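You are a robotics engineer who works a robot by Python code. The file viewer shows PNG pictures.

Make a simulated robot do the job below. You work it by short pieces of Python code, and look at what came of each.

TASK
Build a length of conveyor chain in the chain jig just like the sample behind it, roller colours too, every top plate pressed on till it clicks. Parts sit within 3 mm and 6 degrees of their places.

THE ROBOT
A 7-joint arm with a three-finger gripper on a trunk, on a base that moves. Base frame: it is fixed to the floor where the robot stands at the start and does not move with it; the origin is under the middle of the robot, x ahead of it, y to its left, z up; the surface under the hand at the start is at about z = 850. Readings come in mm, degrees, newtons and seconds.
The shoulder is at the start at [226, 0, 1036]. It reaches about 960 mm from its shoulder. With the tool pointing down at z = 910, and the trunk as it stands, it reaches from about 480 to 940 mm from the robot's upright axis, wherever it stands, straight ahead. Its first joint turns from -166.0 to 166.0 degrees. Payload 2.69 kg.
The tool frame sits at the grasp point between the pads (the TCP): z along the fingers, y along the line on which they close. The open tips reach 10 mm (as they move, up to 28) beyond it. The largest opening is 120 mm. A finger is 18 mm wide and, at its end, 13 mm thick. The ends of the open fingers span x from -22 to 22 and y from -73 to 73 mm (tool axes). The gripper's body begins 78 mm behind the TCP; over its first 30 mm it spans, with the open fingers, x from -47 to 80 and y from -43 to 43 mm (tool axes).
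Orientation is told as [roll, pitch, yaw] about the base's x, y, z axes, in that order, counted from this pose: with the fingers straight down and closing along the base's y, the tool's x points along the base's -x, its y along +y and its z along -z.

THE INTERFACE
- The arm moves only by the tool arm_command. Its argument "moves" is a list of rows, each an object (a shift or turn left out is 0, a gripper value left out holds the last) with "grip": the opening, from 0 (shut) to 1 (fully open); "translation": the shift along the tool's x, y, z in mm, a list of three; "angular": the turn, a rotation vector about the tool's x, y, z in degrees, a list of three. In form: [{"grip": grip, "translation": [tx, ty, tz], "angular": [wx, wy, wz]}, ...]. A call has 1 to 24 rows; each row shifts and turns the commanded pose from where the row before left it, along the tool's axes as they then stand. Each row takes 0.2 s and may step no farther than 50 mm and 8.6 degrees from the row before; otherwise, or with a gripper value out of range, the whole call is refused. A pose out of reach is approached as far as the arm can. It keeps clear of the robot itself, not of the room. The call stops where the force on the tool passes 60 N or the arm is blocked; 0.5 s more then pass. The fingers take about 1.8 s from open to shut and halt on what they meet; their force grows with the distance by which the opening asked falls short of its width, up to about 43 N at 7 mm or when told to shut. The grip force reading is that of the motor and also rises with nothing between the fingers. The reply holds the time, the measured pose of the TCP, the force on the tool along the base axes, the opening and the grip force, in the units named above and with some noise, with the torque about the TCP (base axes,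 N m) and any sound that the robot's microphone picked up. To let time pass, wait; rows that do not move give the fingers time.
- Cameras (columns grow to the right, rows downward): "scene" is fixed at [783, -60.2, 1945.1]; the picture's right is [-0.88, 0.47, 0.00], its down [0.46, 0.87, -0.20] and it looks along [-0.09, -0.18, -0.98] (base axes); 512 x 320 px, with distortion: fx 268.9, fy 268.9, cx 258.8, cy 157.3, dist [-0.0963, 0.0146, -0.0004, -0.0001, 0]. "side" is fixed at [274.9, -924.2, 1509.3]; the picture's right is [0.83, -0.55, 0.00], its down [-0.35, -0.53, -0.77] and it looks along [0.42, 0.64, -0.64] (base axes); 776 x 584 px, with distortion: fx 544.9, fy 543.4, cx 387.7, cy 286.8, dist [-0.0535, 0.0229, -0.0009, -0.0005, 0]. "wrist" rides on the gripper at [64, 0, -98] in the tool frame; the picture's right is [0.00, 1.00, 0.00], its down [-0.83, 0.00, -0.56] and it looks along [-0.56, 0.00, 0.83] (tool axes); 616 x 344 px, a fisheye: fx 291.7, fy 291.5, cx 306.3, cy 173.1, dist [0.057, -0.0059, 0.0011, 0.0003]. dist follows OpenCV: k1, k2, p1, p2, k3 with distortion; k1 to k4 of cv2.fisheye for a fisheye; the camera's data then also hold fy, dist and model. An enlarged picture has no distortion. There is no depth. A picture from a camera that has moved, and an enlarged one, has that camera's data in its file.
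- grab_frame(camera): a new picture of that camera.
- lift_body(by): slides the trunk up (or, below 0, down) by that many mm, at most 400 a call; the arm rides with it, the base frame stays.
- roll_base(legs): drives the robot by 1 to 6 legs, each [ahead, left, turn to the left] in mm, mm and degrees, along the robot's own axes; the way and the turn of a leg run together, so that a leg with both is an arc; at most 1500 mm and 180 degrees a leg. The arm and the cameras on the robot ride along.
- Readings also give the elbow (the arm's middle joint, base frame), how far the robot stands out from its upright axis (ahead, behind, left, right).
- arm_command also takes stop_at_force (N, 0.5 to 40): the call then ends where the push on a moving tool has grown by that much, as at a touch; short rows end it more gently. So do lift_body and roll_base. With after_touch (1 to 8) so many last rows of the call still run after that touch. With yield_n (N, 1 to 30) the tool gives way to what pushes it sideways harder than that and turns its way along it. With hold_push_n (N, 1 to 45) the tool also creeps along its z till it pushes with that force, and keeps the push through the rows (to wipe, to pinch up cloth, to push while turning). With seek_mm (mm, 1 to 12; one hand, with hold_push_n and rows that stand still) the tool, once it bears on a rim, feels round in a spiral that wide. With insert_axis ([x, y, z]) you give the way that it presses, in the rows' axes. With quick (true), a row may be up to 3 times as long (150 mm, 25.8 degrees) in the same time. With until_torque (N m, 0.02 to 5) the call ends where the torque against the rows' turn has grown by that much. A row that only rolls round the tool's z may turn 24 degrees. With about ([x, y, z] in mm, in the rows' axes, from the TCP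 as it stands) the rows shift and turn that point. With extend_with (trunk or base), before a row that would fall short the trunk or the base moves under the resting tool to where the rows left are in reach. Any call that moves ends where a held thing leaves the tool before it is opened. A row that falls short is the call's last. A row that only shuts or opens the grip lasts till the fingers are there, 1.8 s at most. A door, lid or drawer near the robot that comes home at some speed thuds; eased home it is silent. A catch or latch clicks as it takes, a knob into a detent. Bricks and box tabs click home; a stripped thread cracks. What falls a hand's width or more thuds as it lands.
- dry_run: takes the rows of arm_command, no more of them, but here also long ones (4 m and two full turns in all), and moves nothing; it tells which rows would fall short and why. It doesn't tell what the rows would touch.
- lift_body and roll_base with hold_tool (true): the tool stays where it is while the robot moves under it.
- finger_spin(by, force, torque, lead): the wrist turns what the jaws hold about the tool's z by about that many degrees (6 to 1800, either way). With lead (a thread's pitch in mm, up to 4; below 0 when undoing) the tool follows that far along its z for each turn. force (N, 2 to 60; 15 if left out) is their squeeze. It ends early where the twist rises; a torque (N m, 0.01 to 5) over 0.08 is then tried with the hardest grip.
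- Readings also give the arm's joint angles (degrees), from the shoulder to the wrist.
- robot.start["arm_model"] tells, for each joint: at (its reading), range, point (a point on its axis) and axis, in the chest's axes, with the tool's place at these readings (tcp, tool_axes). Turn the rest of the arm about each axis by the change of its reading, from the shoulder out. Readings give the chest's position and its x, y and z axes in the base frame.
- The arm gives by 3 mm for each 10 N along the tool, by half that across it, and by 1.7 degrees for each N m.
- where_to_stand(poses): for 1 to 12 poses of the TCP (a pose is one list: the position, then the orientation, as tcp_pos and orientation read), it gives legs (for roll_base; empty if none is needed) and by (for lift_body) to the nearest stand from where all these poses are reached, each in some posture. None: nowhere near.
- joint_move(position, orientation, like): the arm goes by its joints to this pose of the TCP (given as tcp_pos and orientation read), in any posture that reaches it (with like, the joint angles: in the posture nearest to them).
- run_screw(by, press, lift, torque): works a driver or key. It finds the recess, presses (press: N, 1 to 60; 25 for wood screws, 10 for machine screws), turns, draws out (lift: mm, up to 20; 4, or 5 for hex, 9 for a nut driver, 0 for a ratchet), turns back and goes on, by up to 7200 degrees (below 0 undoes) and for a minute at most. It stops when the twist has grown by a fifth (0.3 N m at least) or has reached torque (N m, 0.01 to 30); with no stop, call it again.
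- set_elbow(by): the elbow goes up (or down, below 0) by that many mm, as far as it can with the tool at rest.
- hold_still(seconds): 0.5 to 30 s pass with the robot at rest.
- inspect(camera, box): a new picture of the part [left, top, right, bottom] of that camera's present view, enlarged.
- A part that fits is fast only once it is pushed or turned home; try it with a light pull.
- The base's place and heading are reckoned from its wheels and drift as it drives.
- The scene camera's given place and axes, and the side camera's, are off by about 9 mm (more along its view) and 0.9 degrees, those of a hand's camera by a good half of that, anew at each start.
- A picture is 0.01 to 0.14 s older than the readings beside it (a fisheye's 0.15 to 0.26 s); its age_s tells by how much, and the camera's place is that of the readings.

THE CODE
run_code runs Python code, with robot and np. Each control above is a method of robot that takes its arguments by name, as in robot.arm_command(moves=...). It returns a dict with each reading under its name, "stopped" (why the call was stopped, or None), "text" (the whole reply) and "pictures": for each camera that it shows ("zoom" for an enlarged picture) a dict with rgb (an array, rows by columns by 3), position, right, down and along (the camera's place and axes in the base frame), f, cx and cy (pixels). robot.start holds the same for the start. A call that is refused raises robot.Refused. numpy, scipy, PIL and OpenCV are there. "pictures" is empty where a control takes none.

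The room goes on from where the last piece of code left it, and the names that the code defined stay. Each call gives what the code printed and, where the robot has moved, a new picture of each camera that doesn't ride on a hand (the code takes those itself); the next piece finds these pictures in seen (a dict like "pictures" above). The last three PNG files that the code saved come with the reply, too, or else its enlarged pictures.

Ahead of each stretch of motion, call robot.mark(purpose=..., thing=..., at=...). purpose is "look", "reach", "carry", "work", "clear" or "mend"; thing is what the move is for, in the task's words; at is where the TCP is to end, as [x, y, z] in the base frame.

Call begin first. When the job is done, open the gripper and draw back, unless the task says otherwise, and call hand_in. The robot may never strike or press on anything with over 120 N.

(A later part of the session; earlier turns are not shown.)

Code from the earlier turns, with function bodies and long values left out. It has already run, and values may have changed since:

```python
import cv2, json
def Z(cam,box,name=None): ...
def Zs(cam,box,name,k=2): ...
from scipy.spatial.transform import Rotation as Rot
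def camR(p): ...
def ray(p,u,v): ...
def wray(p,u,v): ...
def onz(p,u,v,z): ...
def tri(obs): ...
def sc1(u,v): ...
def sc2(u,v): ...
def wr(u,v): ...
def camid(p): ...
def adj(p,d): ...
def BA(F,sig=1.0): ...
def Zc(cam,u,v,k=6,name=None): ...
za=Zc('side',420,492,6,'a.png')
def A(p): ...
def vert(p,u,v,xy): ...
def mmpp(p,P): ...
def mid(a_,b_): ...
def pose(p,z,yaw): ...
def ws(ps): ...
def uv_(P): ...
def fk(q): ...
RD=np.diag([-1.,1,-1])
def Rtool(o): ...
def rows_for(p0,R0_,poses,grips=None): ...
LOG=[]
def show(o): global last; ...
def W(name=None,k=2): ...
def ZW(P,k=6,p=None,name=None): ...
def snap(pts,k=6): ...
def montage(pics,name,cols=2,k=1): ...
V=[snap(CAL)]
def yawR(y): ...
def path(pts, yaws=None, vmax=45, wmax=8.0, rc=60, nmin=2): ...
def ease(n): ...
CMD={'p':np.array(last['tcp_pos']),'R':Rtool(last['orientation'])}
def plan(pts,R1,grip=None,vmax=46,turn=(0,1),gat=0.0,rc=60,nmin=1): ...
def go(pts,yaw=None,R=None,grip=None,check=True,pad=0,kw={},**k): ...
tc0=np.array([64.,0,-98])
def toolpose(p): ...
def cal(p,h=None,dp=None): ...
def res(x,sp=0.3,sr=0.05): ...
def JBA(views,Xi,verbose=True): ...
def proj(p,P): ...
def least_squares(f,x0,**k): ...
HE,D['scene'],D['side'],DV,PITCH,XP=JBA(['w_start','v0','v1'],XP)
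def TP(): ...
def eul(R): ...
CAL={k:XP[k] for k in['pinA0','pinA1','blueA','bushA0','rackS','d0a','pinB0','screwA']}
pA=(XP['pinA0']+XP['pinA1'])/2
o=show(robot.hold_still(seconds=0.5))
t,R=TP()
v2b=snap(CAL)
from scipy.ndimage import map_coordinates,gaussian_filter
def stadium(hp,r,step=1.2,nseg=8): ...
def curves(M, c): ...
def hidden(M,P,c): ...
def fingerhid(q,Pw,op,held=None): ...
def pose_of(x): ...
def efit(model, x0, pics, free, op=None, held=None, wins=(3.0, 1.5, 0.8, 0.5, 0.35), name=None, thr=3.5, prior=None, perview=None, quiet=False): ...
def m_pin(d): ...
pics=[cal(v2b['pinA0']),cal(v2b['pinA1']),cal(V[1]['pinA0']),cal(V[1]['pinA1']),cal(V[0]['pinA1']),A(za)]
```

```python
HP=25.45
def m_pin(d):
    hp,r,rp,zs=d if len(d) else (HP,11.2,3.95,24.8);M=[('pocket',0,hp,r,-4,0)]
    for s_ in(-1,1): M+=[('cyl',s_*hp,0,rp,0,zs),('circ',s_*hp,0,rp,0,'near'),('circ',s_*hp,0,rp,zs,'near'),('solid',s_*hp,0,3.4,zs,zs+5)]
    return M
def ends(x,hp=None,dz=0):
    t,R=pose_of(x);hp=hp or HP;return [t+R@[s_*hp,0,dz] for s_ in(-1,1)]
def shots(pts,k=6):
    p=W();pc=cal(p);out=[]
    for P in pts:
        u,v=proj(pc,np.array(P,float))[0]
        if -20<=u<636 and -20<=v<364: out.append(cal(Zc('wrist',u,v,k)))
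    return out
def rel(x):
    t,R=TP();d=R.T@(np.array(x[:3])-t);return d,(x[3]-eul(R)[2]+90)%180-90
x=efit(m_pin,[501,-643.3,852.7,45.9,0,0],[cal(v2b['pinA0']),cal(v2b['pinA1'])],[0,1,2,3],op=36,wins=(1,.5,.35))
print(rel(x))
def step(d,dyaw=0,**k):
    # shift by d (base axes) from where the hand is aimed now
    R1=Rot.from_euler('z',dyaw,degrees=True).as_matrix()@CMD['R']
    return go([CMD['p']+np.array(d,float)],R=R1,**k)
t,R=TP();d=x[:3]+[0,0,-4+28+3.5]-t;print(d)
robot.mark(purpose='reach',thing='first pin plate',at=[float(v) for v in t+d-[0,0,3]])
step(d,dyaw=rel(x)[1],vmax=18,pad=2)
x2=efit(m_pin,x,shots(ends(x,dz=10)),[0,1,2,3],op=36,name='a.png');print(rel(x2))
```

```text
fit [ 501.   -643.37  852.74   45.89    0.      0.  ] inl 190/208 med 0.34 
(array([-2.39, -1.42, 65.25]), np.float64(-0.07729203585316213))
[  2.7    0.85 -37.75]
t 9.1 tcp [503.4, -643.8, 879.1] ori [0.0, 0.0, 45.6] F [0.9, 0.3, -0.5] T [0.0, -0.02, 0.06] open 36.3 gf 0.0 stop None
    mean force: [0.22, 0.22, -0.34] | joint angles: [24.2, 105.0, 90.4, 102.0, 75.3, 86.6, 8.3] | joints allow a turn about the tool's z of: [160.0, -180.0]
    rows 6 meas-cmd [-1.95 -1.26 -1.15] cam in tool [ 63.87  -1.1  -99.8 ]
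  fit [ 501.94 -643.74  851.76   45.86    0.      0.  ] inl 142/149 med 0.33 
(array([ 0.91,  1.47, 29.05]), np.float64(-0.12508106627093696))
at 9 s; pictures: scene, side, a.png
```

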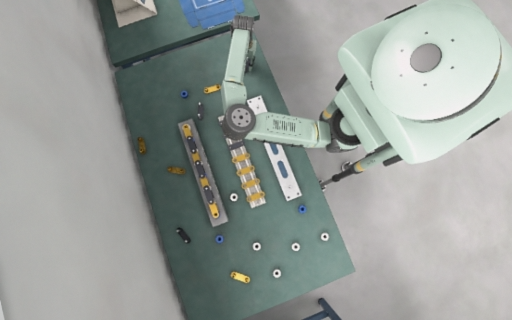

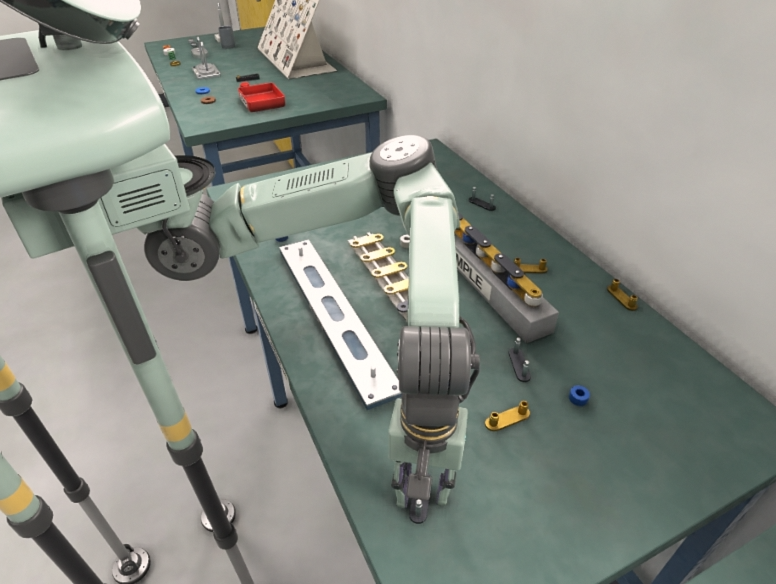

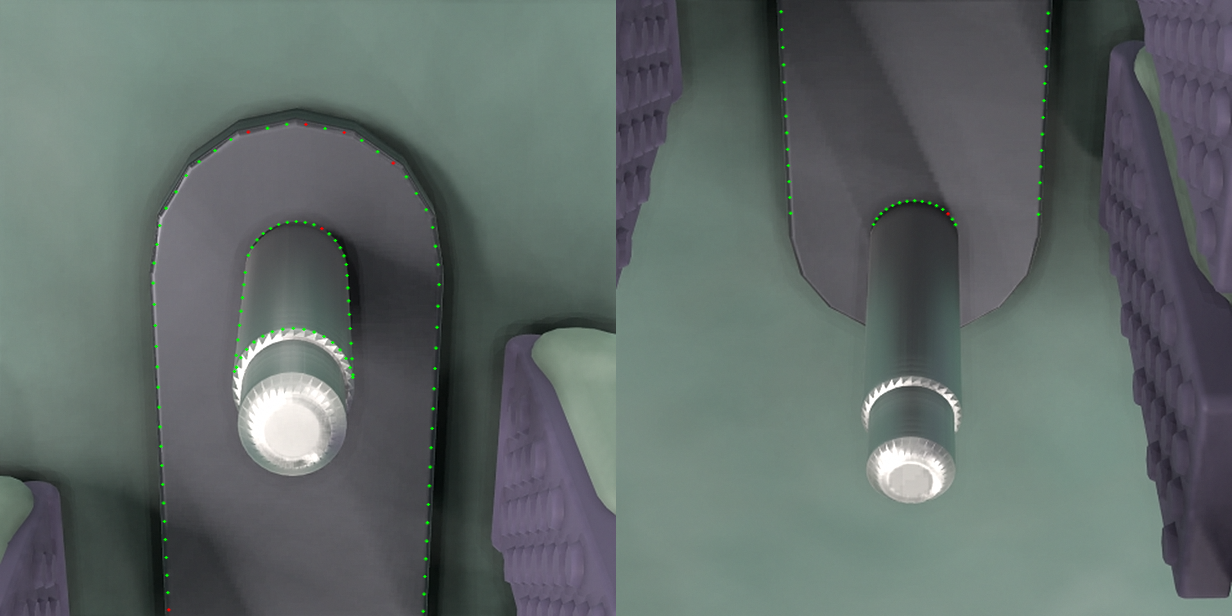

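```python
def fingerhid(q,Pw,op,held=None):
    if op is None or 't' not in q: return np.zeros(len(Pw),bool)
    P=(Pw-q['t'])@q['R'];c=tc0+HE[:3];Q=P[:,None]+(c-P)[:,None]*np.linspace(0,1,260)[None,:,None];x,y,z=Q[...,0],Q[...,1],Q[...,2]
    wd=np.where(z>-5,14,28);xm=np.where(z>-5,0.5,3.5);inn=op/2-0.8
    h=(z<28.3)&(z>-78)&(((y>inn)&(y<op/2+wd)&(abs(x)<22+xm))|((y<-inn)&(y>-op/2-wd)&(abs(x)<9+xm)))
    h|=(z<-78)&(x<25)&(abs(y)<45)
    if held is not None:
        hp,r,z0,z1=held;h|=(np.hypot(np.maximum(abs(x)-hp,0),y)<r)&(z>z0)&(z<z1)
    return h.any(1)
x=efit(m_pin,[501,-643.3,852.7,45.9,0,0],[cal(v2b['pinA0']),cal(v2b['pinA1'])],[0,1,2,3],op=36,wins=(1,.5,.35))
v3=shots(ends(x,dz=10))
x2=efit(m_pin,x2,v3,[0,1,2,3],op=36);print(rel(x2))
x3=efit(m_pin,x2,v3,[0,1,2,3,4,5],op=36);print(rel(x3),eul(TP()[1]),TP()[0])
```

```text
fit [ 501.   -643.37  852.74   45.89    0.      0.  ] inl 190/208 med 0.34 
  fit [ 501.93 -643.76  851.85   45.86    0.      0.  ] inl 177/206 med 0.45 
(array([ 0.94,  1.46, 28.96]), np.float64(-0.12685375232619833))
  fit [ 501.37 -644.18  853.53   45.72    0.47    1.54] inl 141/203 med 0.95 
(array([ 1.63,  1.58, 27.29]), np.float64(-0.26990805474275703)) [ 0.13  0.08 45.99] [ 503.71 -644.12  880.81]
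at 9 s; pictures: 155_zoom.png, 156_zoom.png
```

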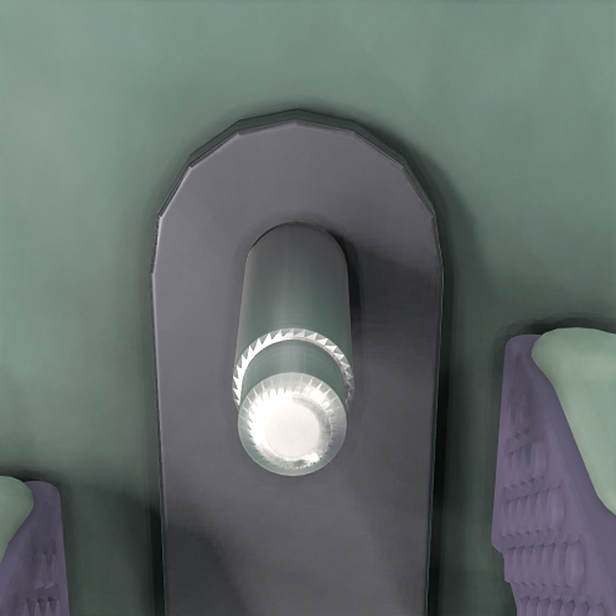

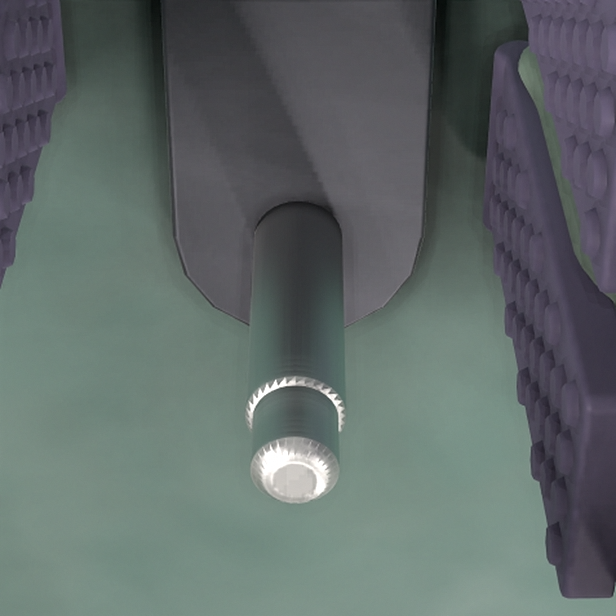

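```python
def raw(rows,**kw):
    o=show(robot.arm_command(moves=rows,**kw))
    if o['stopped']: CMD['p']=np.array(o['tcp_pos']);CMD['R']=Rtool(o['orientation'])
    else:
        for r_ in rows:
            CMD['p']=CMD['p']+CMD['R']@np.array(r_.get('translation',[0,0,0]),float);CMD['R']=CMD['R']@Rot.from_rotvec(np.radians(r_.get('angular',[0,0,0]))).as_matrix()
    return o
rows=[{'translation':[0.9,1.4,2.0]}]+[{'translation':[0,0,0.6]}]*10
o=raw(rows,stop_at_force=2.5)
x4=efit(m_pin,x2,shots(ends(x2,dz=10)),[0,1,2,3],op=36,name='a.png',wins=(2,1,.5,.35));print(rel(x4),TP()[0])
```

```text
t 10.3 tcp [501.3, -642.6, 878.1] ori [0.0, 0.0, 45.6] F [-0.3, 0.6, 0.8] T [0.01, -0.01, 0.03] open 36.3 gf 0.1 stop stopped in row 3: the force on the tool changed by as much as was asked; the commanded pose now lies on the row's line, as far along as the tool got
    joint angles: [24.4, 104.9, 90.5, 102.2, 75.4, 86.4, 7.9] | joints allow a turn about the tool's z of: [160.0, -180.0] | stopped in row 3: the force on the tool changed by as much as was asked; the commanded pose now lies on the row's line, as far along as the tool got
  fit [ 501.4  -643.31  851.8    45.9     0.      0.  ] inl 168/202 med 0.58 
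(array([-0.24,  0.32, 26.75]), np.float64(-0.09344538384911516)) [ 501.46 -643.75  878.55]
at 10 s; pictures: scene, side, a.png
```

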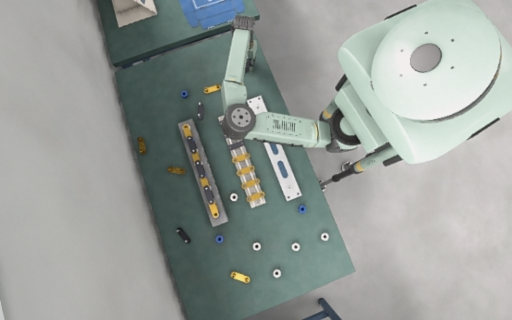

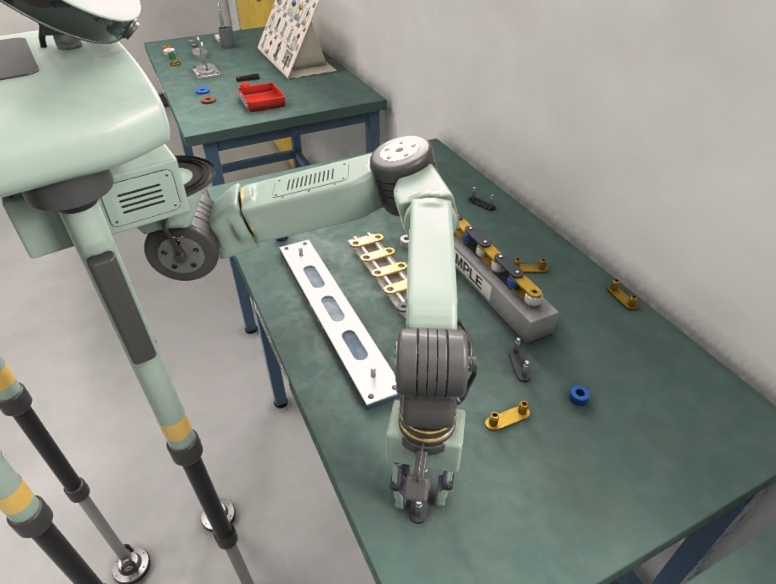

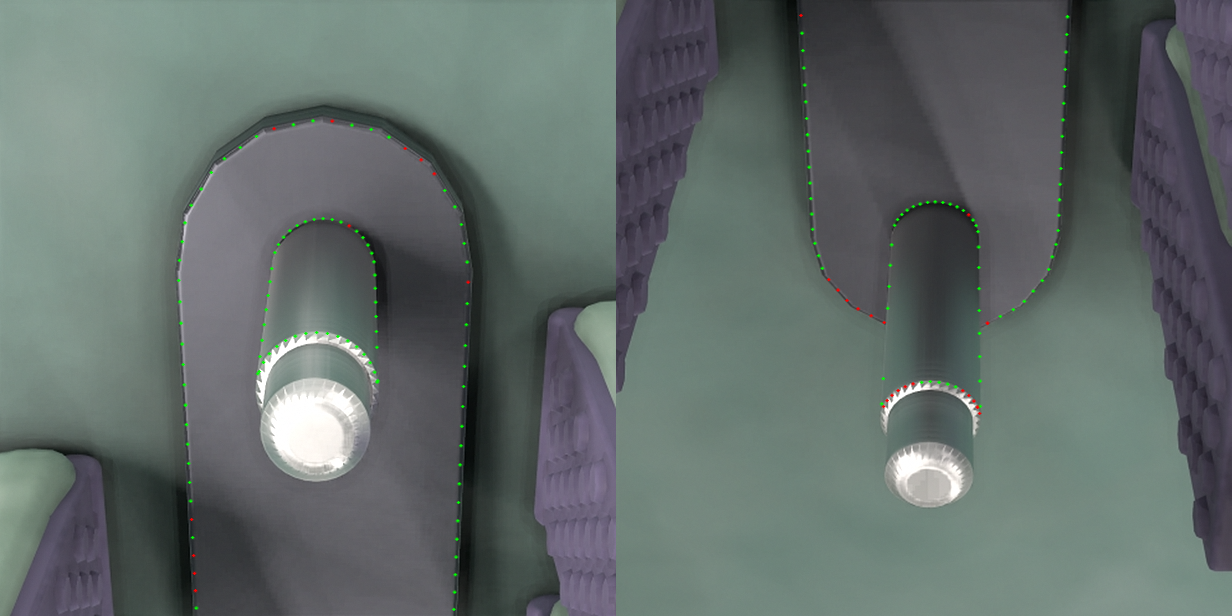

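```python
o=raw([{'translation':[0,0,0.5]}]*10,stop_at_force=5)
x5=efit(m_pin,x4,shots(ends(x2,dz=10)),[0,1,2,3],op=36,name='a.png',wins=(2,1,.5,.35));print(rel(x5),TP()[0])
```

```text
t 11.4 tcp [501.0, -642.5, 878.1] ori [0.0, 0.0, 45.6] F [1.3, 0.7, -0.1] T [0.0, -0.01, -0.03] open 36.3 gf 0.0 stop stopped in row 3: the force on the tool changed by as much as was asked; the commanded pose now lies on the row's line, as far along as the tool got
    joint angles: [24.4, 105.0, 90.5, 102.3, 75.4, 86.4, 7.8] | joints allow a turn about the tool's z of: [160.0, -180.0] | stopped in row 3: the force on the tool changed by as much as was asked; the commanded pose now lies on the row's line, as far along as the tool got
  fit [ 501.43 -643.24  851.66   45.84    0.      0.  ] inl 172/202 med 0.59 
(array([-0.37,  0.15, 26.9 ]), np.float64(-0.15478413530225055)) [ 501.28 -643.64  878.56]
at 11 s; pictures: scene, side, a.png
```

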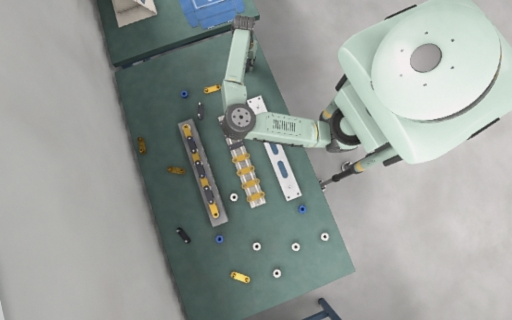

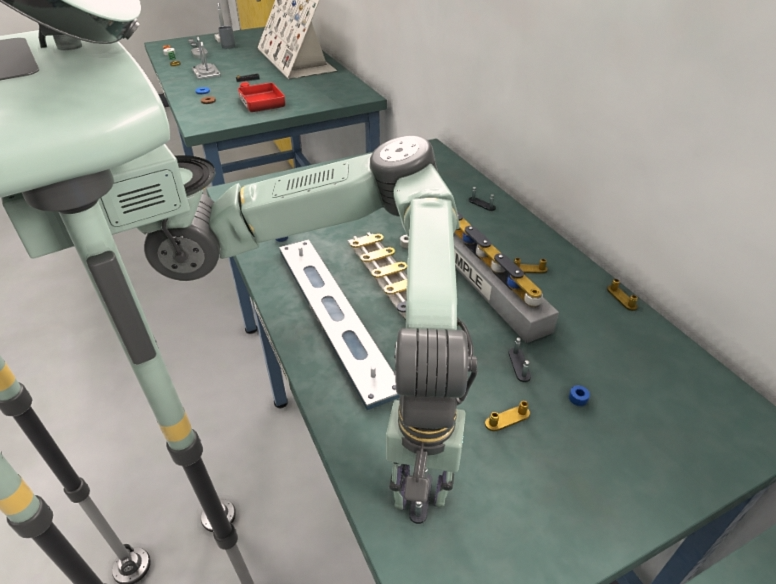

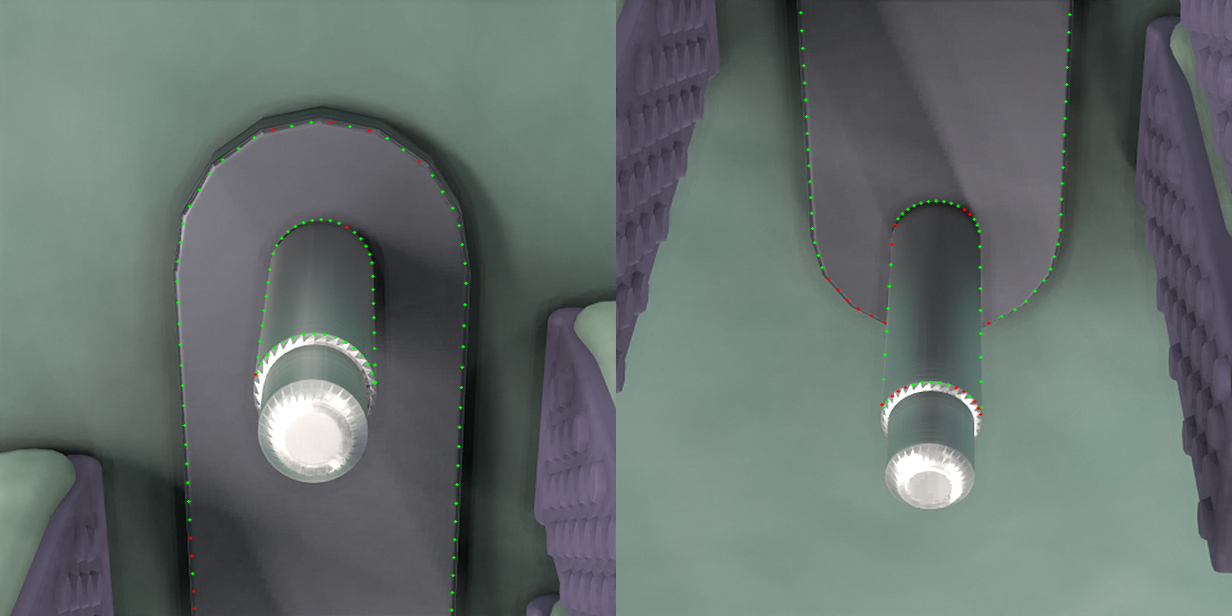

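```python
o=raw([{'translation':[0,0,-0.9],'grip':19/120},{'grip':19/120},{'translation':[0,0,0]}])
x6=efit(m_pin,x5,shots(ends(x2,dz=10)),[0,1,2,3],op=22,name='a.png',wins=(2,1,.5,.35));print(rel(x6),TP()[0])
```

```text
t 12.8 tcp [501.0, -642.5, 878.1] ori [0.0, 0.0, 45.6] F [-0.7, -0.5, -0.4] T [-0.01, -0.01, 0.0] open 23.1 gf 20.3 stop None
    mean force: [0.55, 0.04, 0.27] | joint angles: [24.4, 105.0, 90.5, 102.3, 75.4, 86.3, 7.8] | joints allow a turn about the tool's z of: [160.0, -180.0]
  fit [ 501.62 -643.47  851.79   45.79    0.      0.  ] inl 131/153 med 0.62 
(array([-0.35, -0.26, 26.76]), np.float64(-0.20752547183352021)) [ 501.18 -643.57  878.55]
at 13 s; pictures: scene, side, a.png
```

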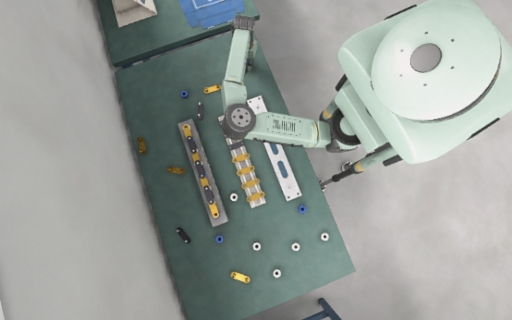

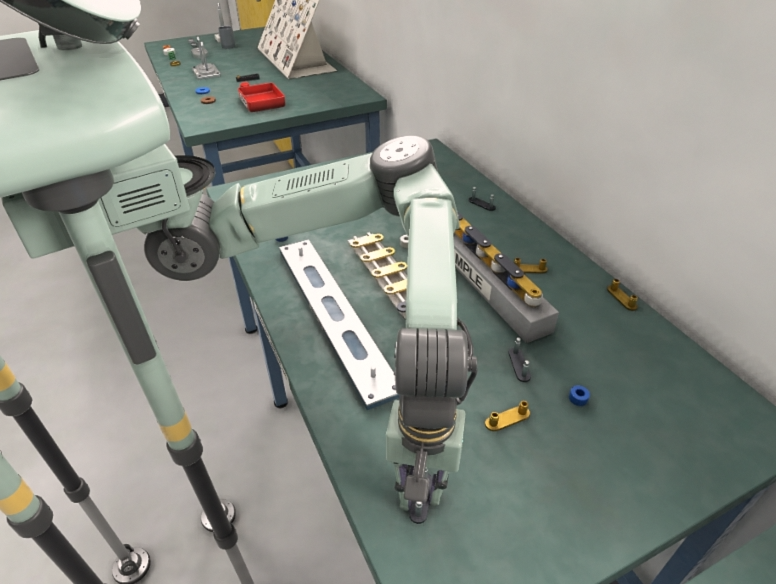

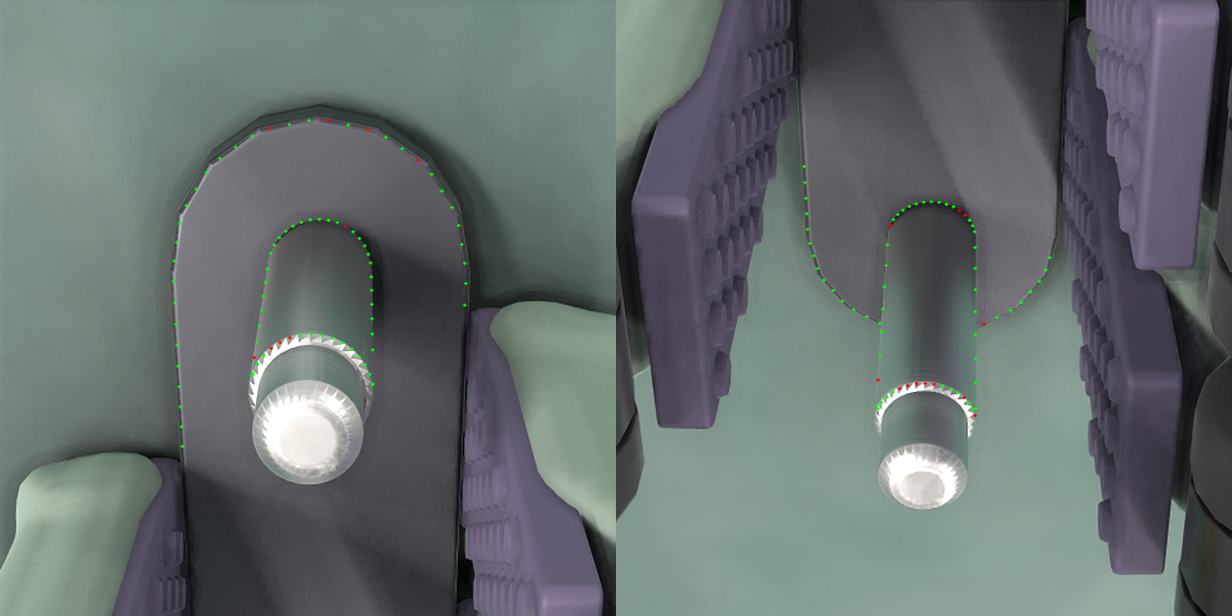

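```python
def m_jig(d):
    hp,rk,L,Wd,rg,zg=d if len(d) else JD;M=[]
    for i in(-1,0,1): M.append(('pocket',4*hp*i,hp,rk,-4,0))
    for s_ in(-1,1):
        M+=[('line',[-L,s_*Wd,0],[L,s_*Wd,0],150),('line',[s_*L,-Wd,0],[s_*L,Wd,0],20)]
        M+=[('cyl',s_*7*hp,0,rg,0,zg),('circ',s_*7*hp,0,rg,0,'near'),('circ',s_*7*hp,0,rg,zg,'far')]
    return M
jc=(XP['screwA']+XP['screwB']+XP['screwC']+XP['screwD'])/4;dj=XP['screwC']+XP['screwD']-XP['screwA']-XP['screwB'];jy=np.degrees(np.arctan2(dj[1],dj[0]));print(jc,jy)
pics=[cal(V[0][k]) for k in['screwA','pk0','pk1','screwC']]
o_=[]
xj=efit(m_jig,[jc[0],jc[1],860.7,jy,0,0,HP,12.5,226,32,3.9,17],pics,[0,1,2,3,7,8,9,10,11],op=120,name=o_,wins=(3,2,1,.6,.5))
montage(o_,'a.png',k=0.8)
zz=Zc('side',420,495,6,'b.png')
```

```text
[ 581.72 -263.11  862.22] 82.10305818016829
  fit [ 582.15 -263.42  861.21   82.08    0.      0.     25.45   12.38  225.37   32.02    3.99   17.69] inl 1174/1185 med 0.07 
Traceback (most recent call last):
  File "code29", line 13, in <module>
    montage(o_,'a.png',k=0.8)
    ~~~~~~~^^^^^^^^^^^^^^^^^^
  File "code16", line 15, in montage
    h=max(i.shape[0] for i in ims);w_=max(i.shape[1] for i in ims);rws=-(-len(ims)//cols)
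ValueError: max() iterable argument is empty
at 13 s; pictures: none, as the robot has not moved
```

```python
class TL(list):
    def __bool__(s): return True
JD=(HP,12.38,225.37,32.02,4.0,17.7)
JIG=xj[:6].copy()
def jpt(xl,z=0,J_=None):
    t,R=pose_of(JIG if J_ is None else J_);return t+R@[xl,0,z]
tgt=jpt(-4*HP)
robot.mark(purpose='carry',thing='first pin plate',at=[float(tgt[0]),float(tgt[1]),889.])
p0=CMD['p']
go([[p0[0],p0[1],935],[tgt[0],tgt[1],935],[tgt[0],tgt[1],908]],yaw=82.1,turn=(0.1,0.8),pad=2,rc=50)
W('a.png')
def heldguess(z=26.8,xx=0):
    t,R=TP();p=t+R@[xx,0,z];return [p[0],p[1],p[2],eul(R)[2],0,0]
g=heldguess();o_=TL()
xh=efit(m_pin,g,shots(ends(g,dz=10)),[0,1,2,3],op=23,name=o_,wins=(2,1,.5,.35));print(rel(xh))
montage(o_,'b.png')
```

```text
t 15.3 tcp [569.2, -363.5, 907.0] ori [-0.1, 0.0, 82.2] F [-0.2, 0.3, -1.1] T [-0.03, 0.03, -0.03] open 23.1 gf 20.0 stop None
    mean force: [-0.01, -0.14, -1.27] | joint angles: [-26.7, 103.1, 71.8, 142.9, 67.7, 90.1, -21.0] | joints allow a turn about the tool's z of: [200.0, -160.0]
    rows 12 meas-cmd [ 1.08  0.75 -1.  ] cam in tool [ 64.87  -0.38 -99.8 ]
  fit [ 569.28 -364.65  883.85   82.34    0.      0.  ] inl 113/157 med 0.53 
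(array([ 0.39, -0.23, 25.02]), np.float64(-0.17778433480496858))
at 15 s; pictures: scene, side, a.png, b.png
```

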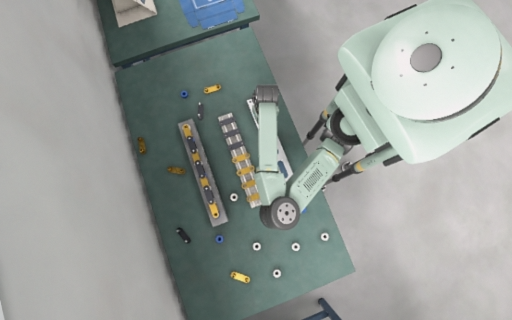

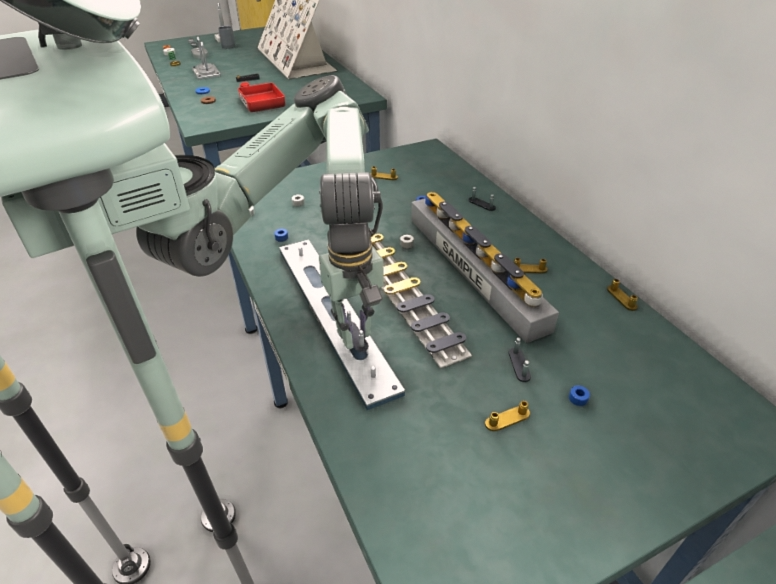

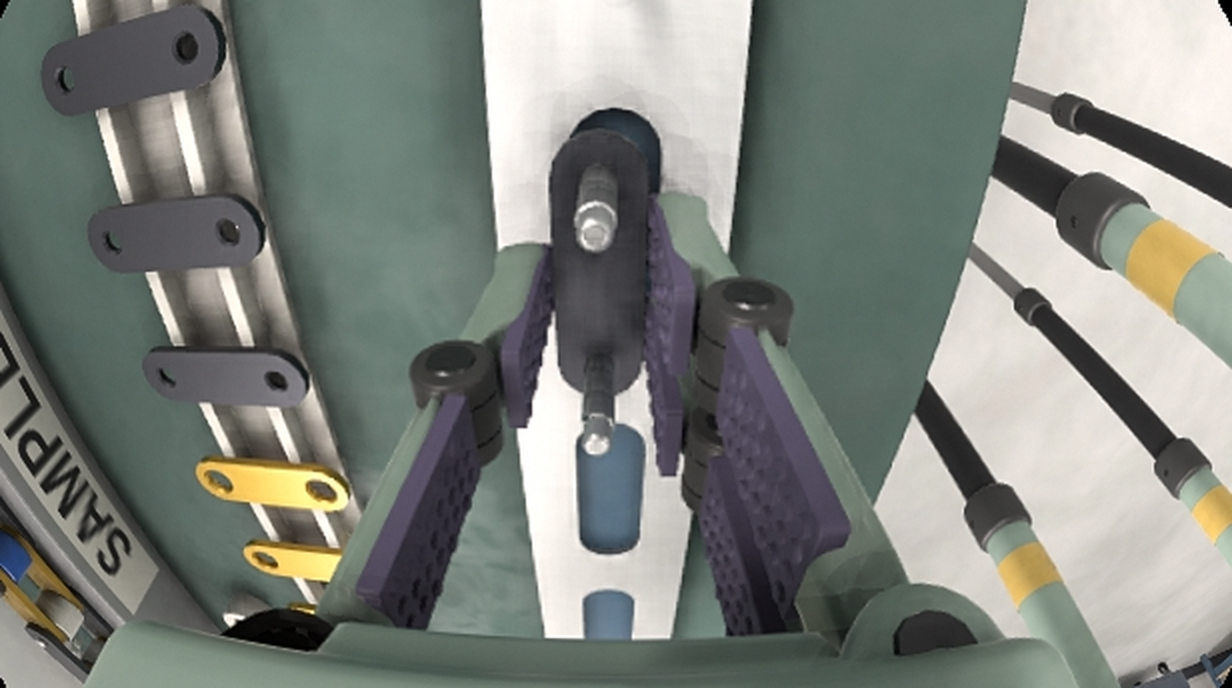

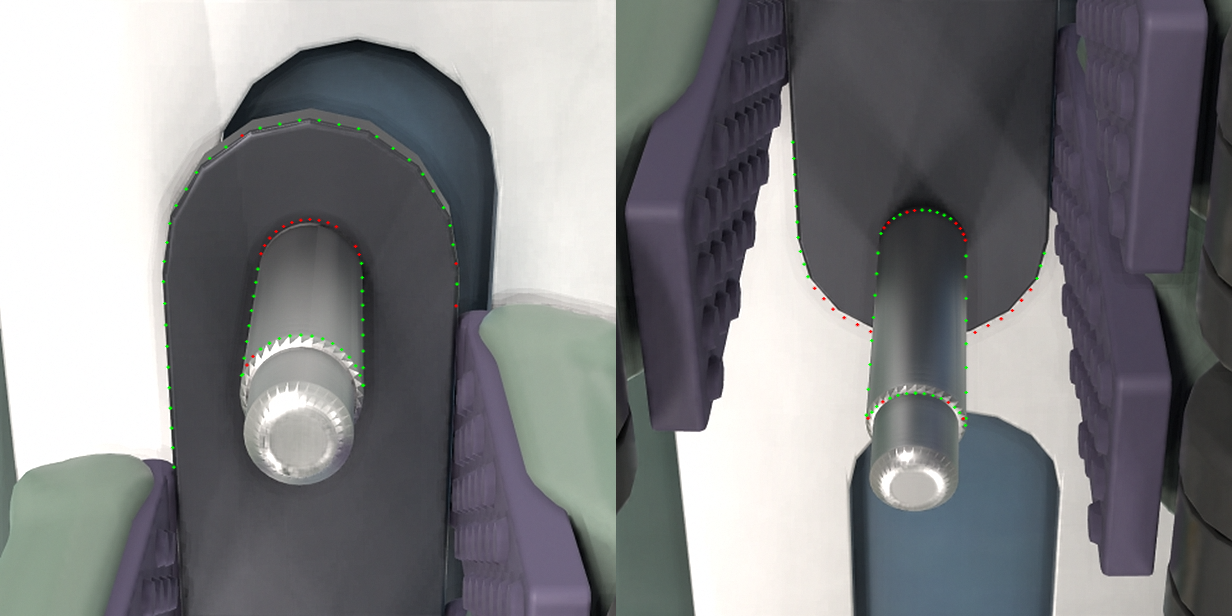

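```python
HELD=np.array([-0.35,-0.26,26.76]);
pics=shots([jpt(-4*HP-38),jpt(-40),jpt(30)],k=4)
o_=TL()
xj=efit(m_jig,JIG,pics,[0,1,2,3],op=23,held=(HP,12.5,22,32),name=o_,wins=(5,3,1.5,.8,.5))
xj2=efit(m_jig,xj,pics,[0,1,2,3,4,5],op=23,held=(HP,12.5,22,32),wins=(1,.8,.5))
montage(o_,'a.png',cols=3,k=0.8)
t,R=TP();print(t,eul(R),jpt(-4*HP,J_=xj)-t,jpt(-4*HP,J_=xj2)-t)
```

```text
fit [ 579.95 -263.55  862.48   82.11    0.      0.  ] inl 357/372 med 0.13 
  fit [ 579.94 -263.55  862.48   82.11   -0.07   -0.03] inl 357/372 med 0.12 
[ 569.07 -364.26  908.87] [-0.07 -0.06 82.51] [ -3.1   -0.13 -46.38] [ -3.11  -0.13 -46.43]
at 15 s; pictures: a.png
```

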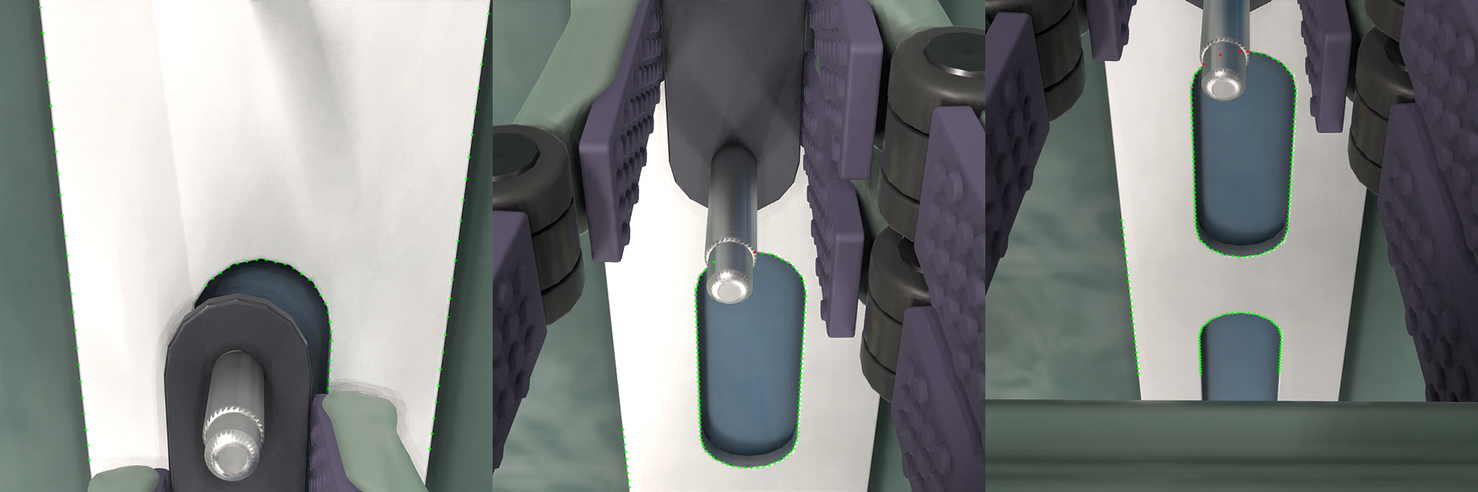

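```python
def jigfit(xl,held=(HP,12.5,22,32),op=23,wins=(4,2,1,.6),name=None,model=None,k=4,pts=None):
    global JIG
    t,R=TP();sg=np.sign(-R[:,0]@pose_of(JIG)[1][:,0])
    pics=shots(pts or [jpt(xl-sg*38),jpt(xl+sg*55),jpt(xl+sg*130)],k=k);o_=TL()
    xj=efit(model or m_jig,JIG,pics,[0,1,2,3],op=op,held=held,name=o_,wins=wins)
    montage(o_,name or 'a.png',cols=3,k=0.7)
    JIG=xj;return xj
def offs(xl,held,hyaw):
    t,R=TP();d=jpt(xl)-(t+R@held);dy=(JIG[3]-(eul(R)[2]+hyaw)+90)%180-90
    print('   target - held',d,'in jig axes',pose_of(JIG)[1].T@d,'dyaw %.2f'%dy);return d,dy
JIG=xj
d,dy=offs(-4*HP,HELD+[0,0,4],-0.2)
step(d+[0,0,3],dy,vmax=8,pad=2)
jigfit(-4*HP);d,dy=offs(-4*HP,HELD+[0,0,4],-0.2)
```

```text
target - held [ -3.45  -0.48 -15.62] in jig axes [ -0.94   3.35 -15.62] dyaw -0.21
t 16.4 tcp [564.5, -363.6, 896.9] ori [-0.1, 0.0, 82.2] F [-0.1, 0.1, -1.4] T [-0.02, -0.01, -0.01] open 23.1 gf 20.4 stop None
    mean force: [0.53, -0.11, -0.73] | joint angles: [-25.9, 102.0, 73.6, 144.1, 69.8, 89.6, -22.5] | joints allow a turn about the tool's z of: [200.0, -160.0]
    rows 5 meas-cmd [-0.18  1.13  1.52] cam in tool [ 64.53   0.07 -97.6 ]
  fit [ 579.2  -263.06  861.77   82.07    0.      0.  ] inl 291/301 med 0.17 
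   target - held [ 1.07 -0.09 -3.93] in jig axes [ 0.06 -1.07 -3.93] dyaw -0.25
at 16 s; pictures: scene, side, a.png
```

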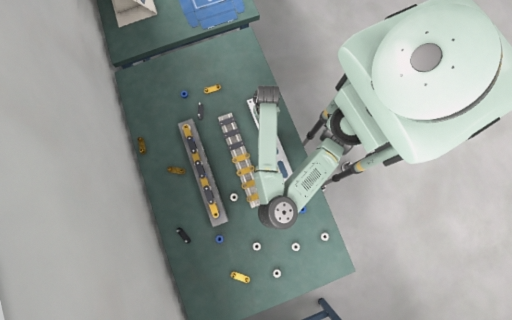

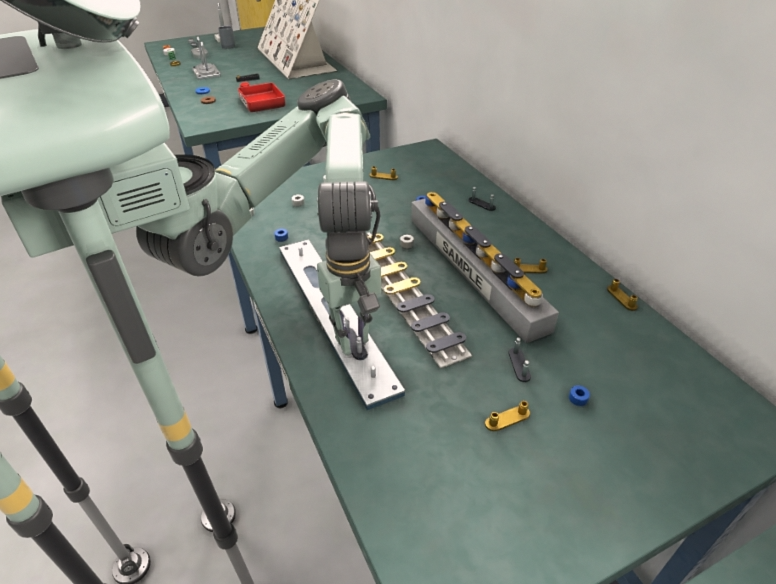

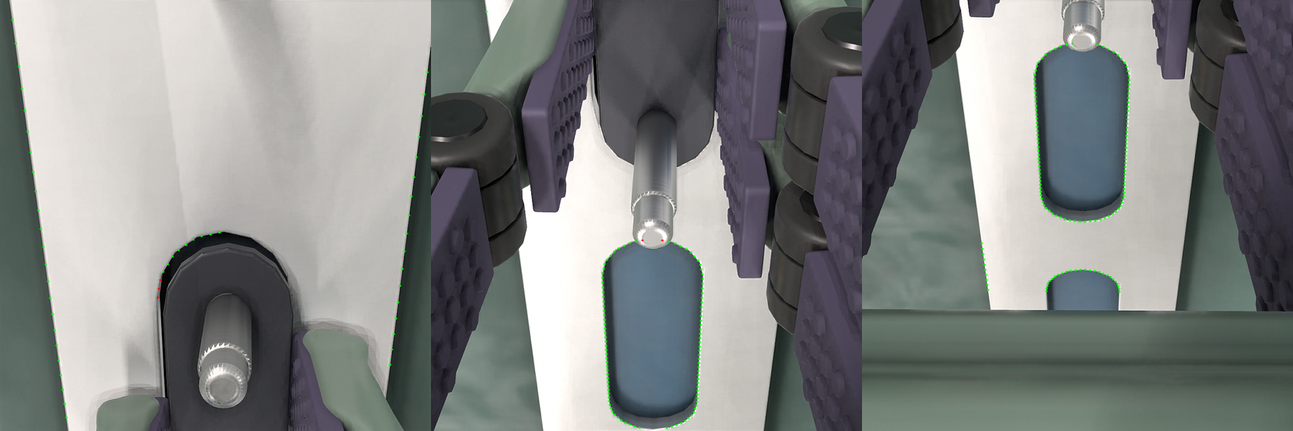

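```python
def touch(d,first,dyaw=0,stepz=0.6,extra=2.5,force=3,total=None):
    # go sideways by d[:2] and down by 'first', then creep down till the force grows
    R=CMD['R'];n=max(1,int(np.ceil(first/4.5)));v=R.T@np.array([d[0],d[1],0]);rows=[]
    for i in range(n): rows.append({'translation':[float(v[0])*(i==0),float(v[1])*(i==0),float(first/n)],'angular':[0,0,float(-dyaw)*(i==0)]})
    total=total or (-d[2]+extra);m=int(np.ceil((total-first)/stepz))
    rows+=[{'translation':[0,0,stepz]}]*min(m,24-n)
    return raw(rows,stop_at_force=force)
touch(d*[0.9,0.9,1],1.8,dy)
jigfit(-4*HP);d,dy=offs(-4*HP,HELD+[0,0,4],-0.2)
```

```text
t 18.6 tcp [565.6, -363.5, 892.5] ori [0.0, 0.0, 81.6] F [0.2, -0.4, -1.0] T [0.01, 0.03, 0.04] open 23.1 gf 20.7 stop stopped in row 8: the force on the tool changed by as much as was asked; the commanded pose now lies on the row's line, as far along as the tool got
    joint angles: [-25.8, 101.8, 74.2, 144.1, 70.4, 89.4, -21.9] | joints allow a turn about the tool's z of: [200.0, -160.0] | stopped in row 8: the force on the tool changed by as much as was asked; the commanded pose now lies on the row's line, as far along as the tool got
  fit [ 579.71 -263.32  862.     82.13    0.      0.  ] inl 286/286 med 0.15 
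   target - held [ 0.39  0.46 -0.53] in jig axes [ 0.51 -0.33 -0.53] dyaw 0.28
at 19 s; pictures: scene, side, a.png
```

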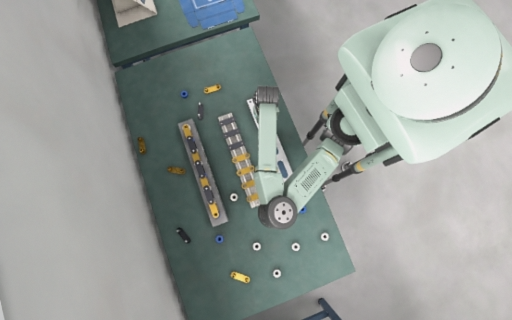

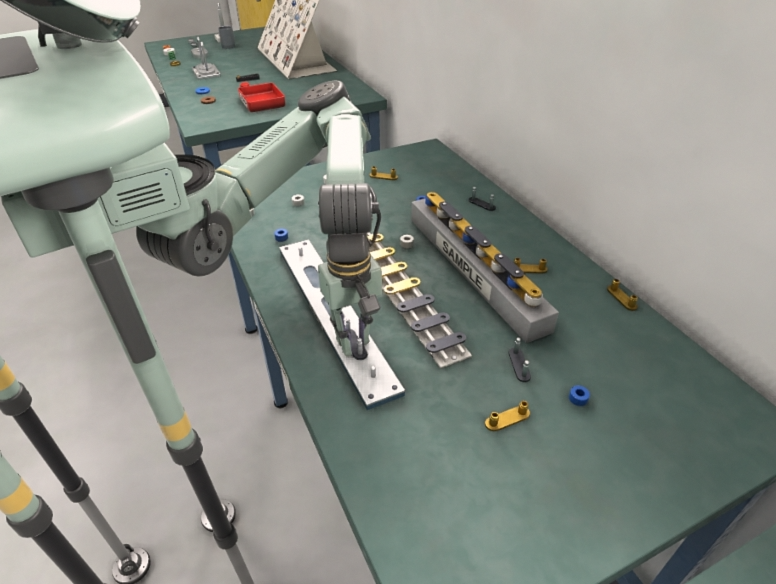

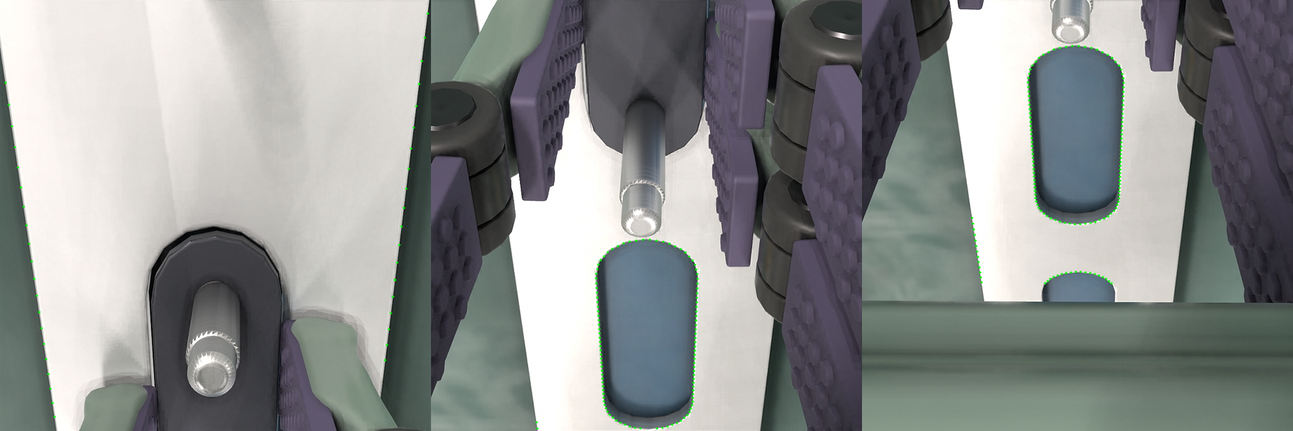

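```python
robot.mark(purpose='clear',thing='first pin plate',at=[565.6,-363.5,893.])
o=raw([{'grip':32/120},{'translation':[0,0,0]},{'translation':[0,0,0]}])
def m_pin(d):
    hp,r,rp,zs=d if len(d) else (HP,11.2,3.95,24.8);M=[]
    if not m_pin.noplate: M=[('pocket',0,hp,r,-4,0)]
    for s_ in(-1,1): M+=[('cyl',s_*hp,0,rp,0,zs),('circ',s_*hp,0,rp,0,'near'),('circ',s_*hp,0,rp,zs,'near'),('solid',s_*hp,0,3.4,zs,zs+5)]
    return M
m_pin.noplate=False
jigfit(-4*HP,held=None,op=32,name='b.png')
p=jpt(-4*HP);g=[p[0],p[1],p[2],JIG[3],0,0]
xp=efit(m_pin,g,shots(ends(g,dz=10)),[0,1,2,3],op=32,name='a.png',wins=(1.2,.8,.5,.35))
print(pose_of(JIG)[1].T@(xp[:3]-p),xp[3]-JIG[3])
```

```text
t 20.2 tcp [565.7, -363.5, 892.0] ori [0.0, 0.0, 81.6] F [0.6, 0.4, 0.3] T [0.07, 0.02, -0.03] open 31.5 gf 0.1 stop None
    mean force: [-0.23, 0.0, 0.1] | joint angles: [-25.8, 101.8, 74.4, 144.1, 70.5, 89.4, -21.9] | joints allow a turn about the tool's z of: [200.0, -160.0]
  fit [ 579.68 -263.43  861.4    82.14    0.      0.  ] inl 423/428 med 0.16 
  fit [ 565.49 -365.55  864.58   82.08    0.      0.  ] inl 133/204 med 0.87 
[-1.3   0.08  3.17] -0.05771817620293973
at 20 s; pictures: scene, side, b.png, a.png
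```

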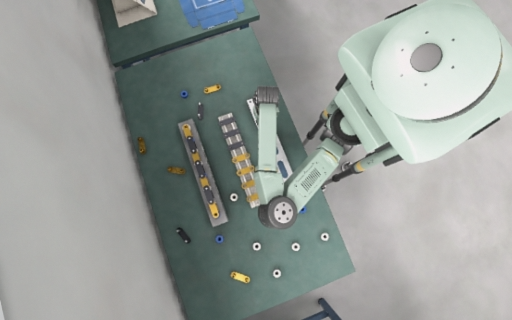

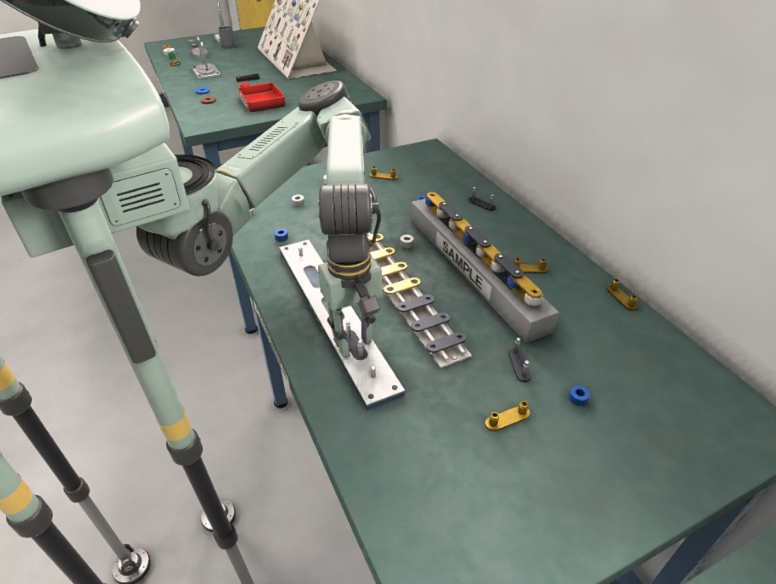

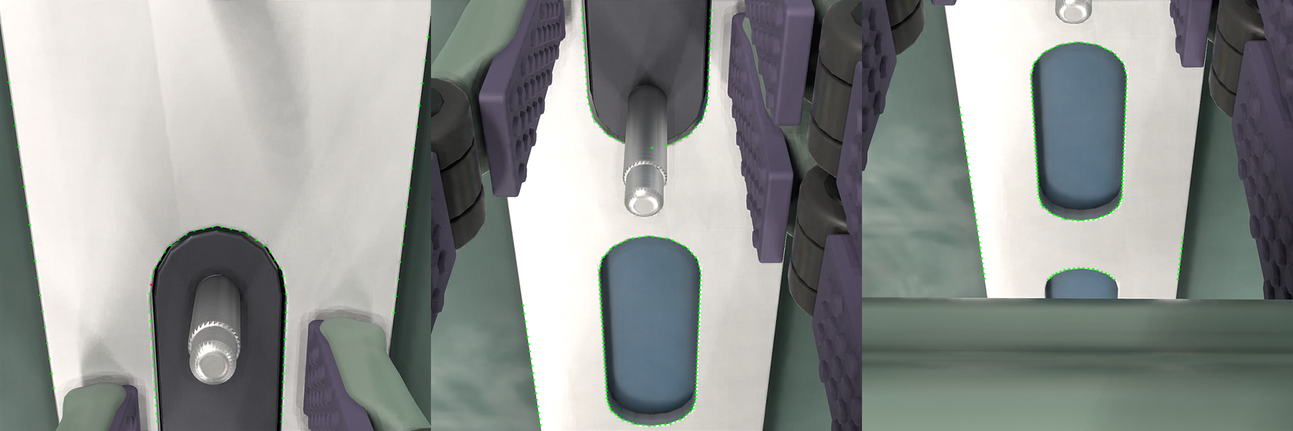

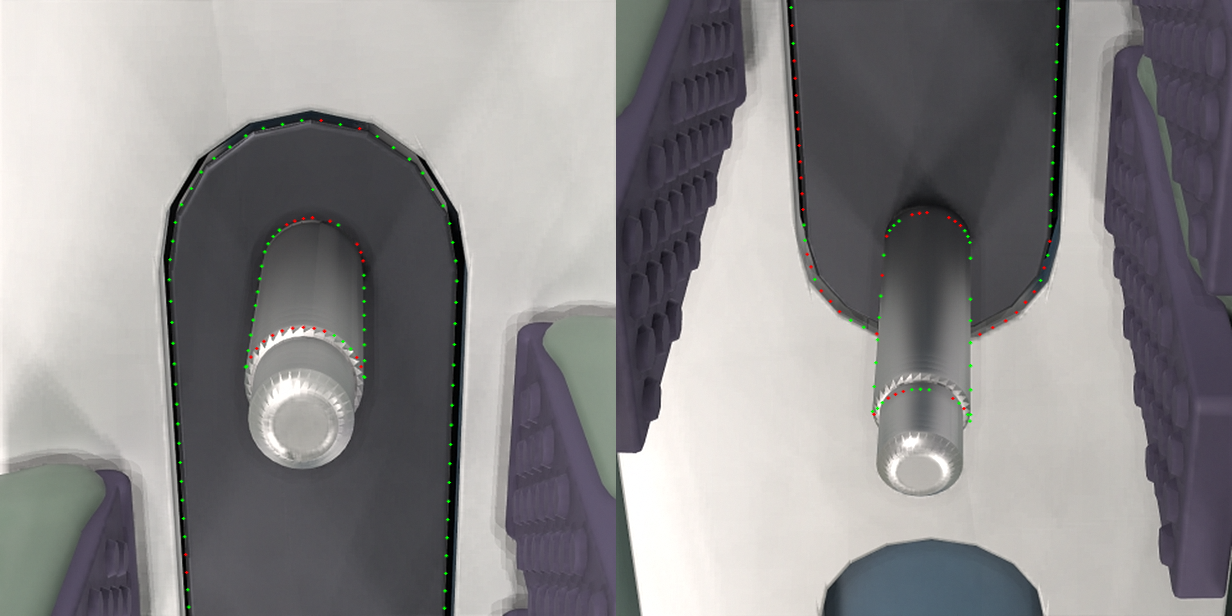

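```python
def pinprims(x,y,z0=0,base=True,d=None):
    rp,zs,rs,zs2,rt,zt,rf,zf_=d if d is not None and len(d) else PD
    M=[('cyl',x,y,rp,z0,zs),('circ',x,y,rp,zs,'near'),('circ',x,y,rs,zs2,'near'),('solid',x,y,3.3,zs,zs+3),('circ',x,y,rt,zt,'far')]
    if base: M.append(('circ',x,y,rp,z0,'near'))
    return M
PD=(3.95,24.8,3.45,25.3,3.4,28.6,1.75,30.)
def m_pins(d): return pinprims(-HP,0,d=d)+pinprims(HP,0,d=d)
seat=shots(ends(g,dz=10))
xq=efit(m_pins,g+list(PD),seat,[0,1,2,3,8,9,10,11],op=32,name='a.png',wins=(.6,.5,.35,.25))
print(pose_of(JIG)[1].T@(xq[:3]-p),xq[3]-JIG[3])
```

```text
  fit [ 565.69 -364.62  862.48   82.17    0.      0.      3.95   24.8     3.31   23.96    3.59   28.07    1.75   30.  ] inl 114/160 med 0.64 
[-0.35  0.01  1.08] 0.03761373339477814
at 20 s; pictures: a.png
```

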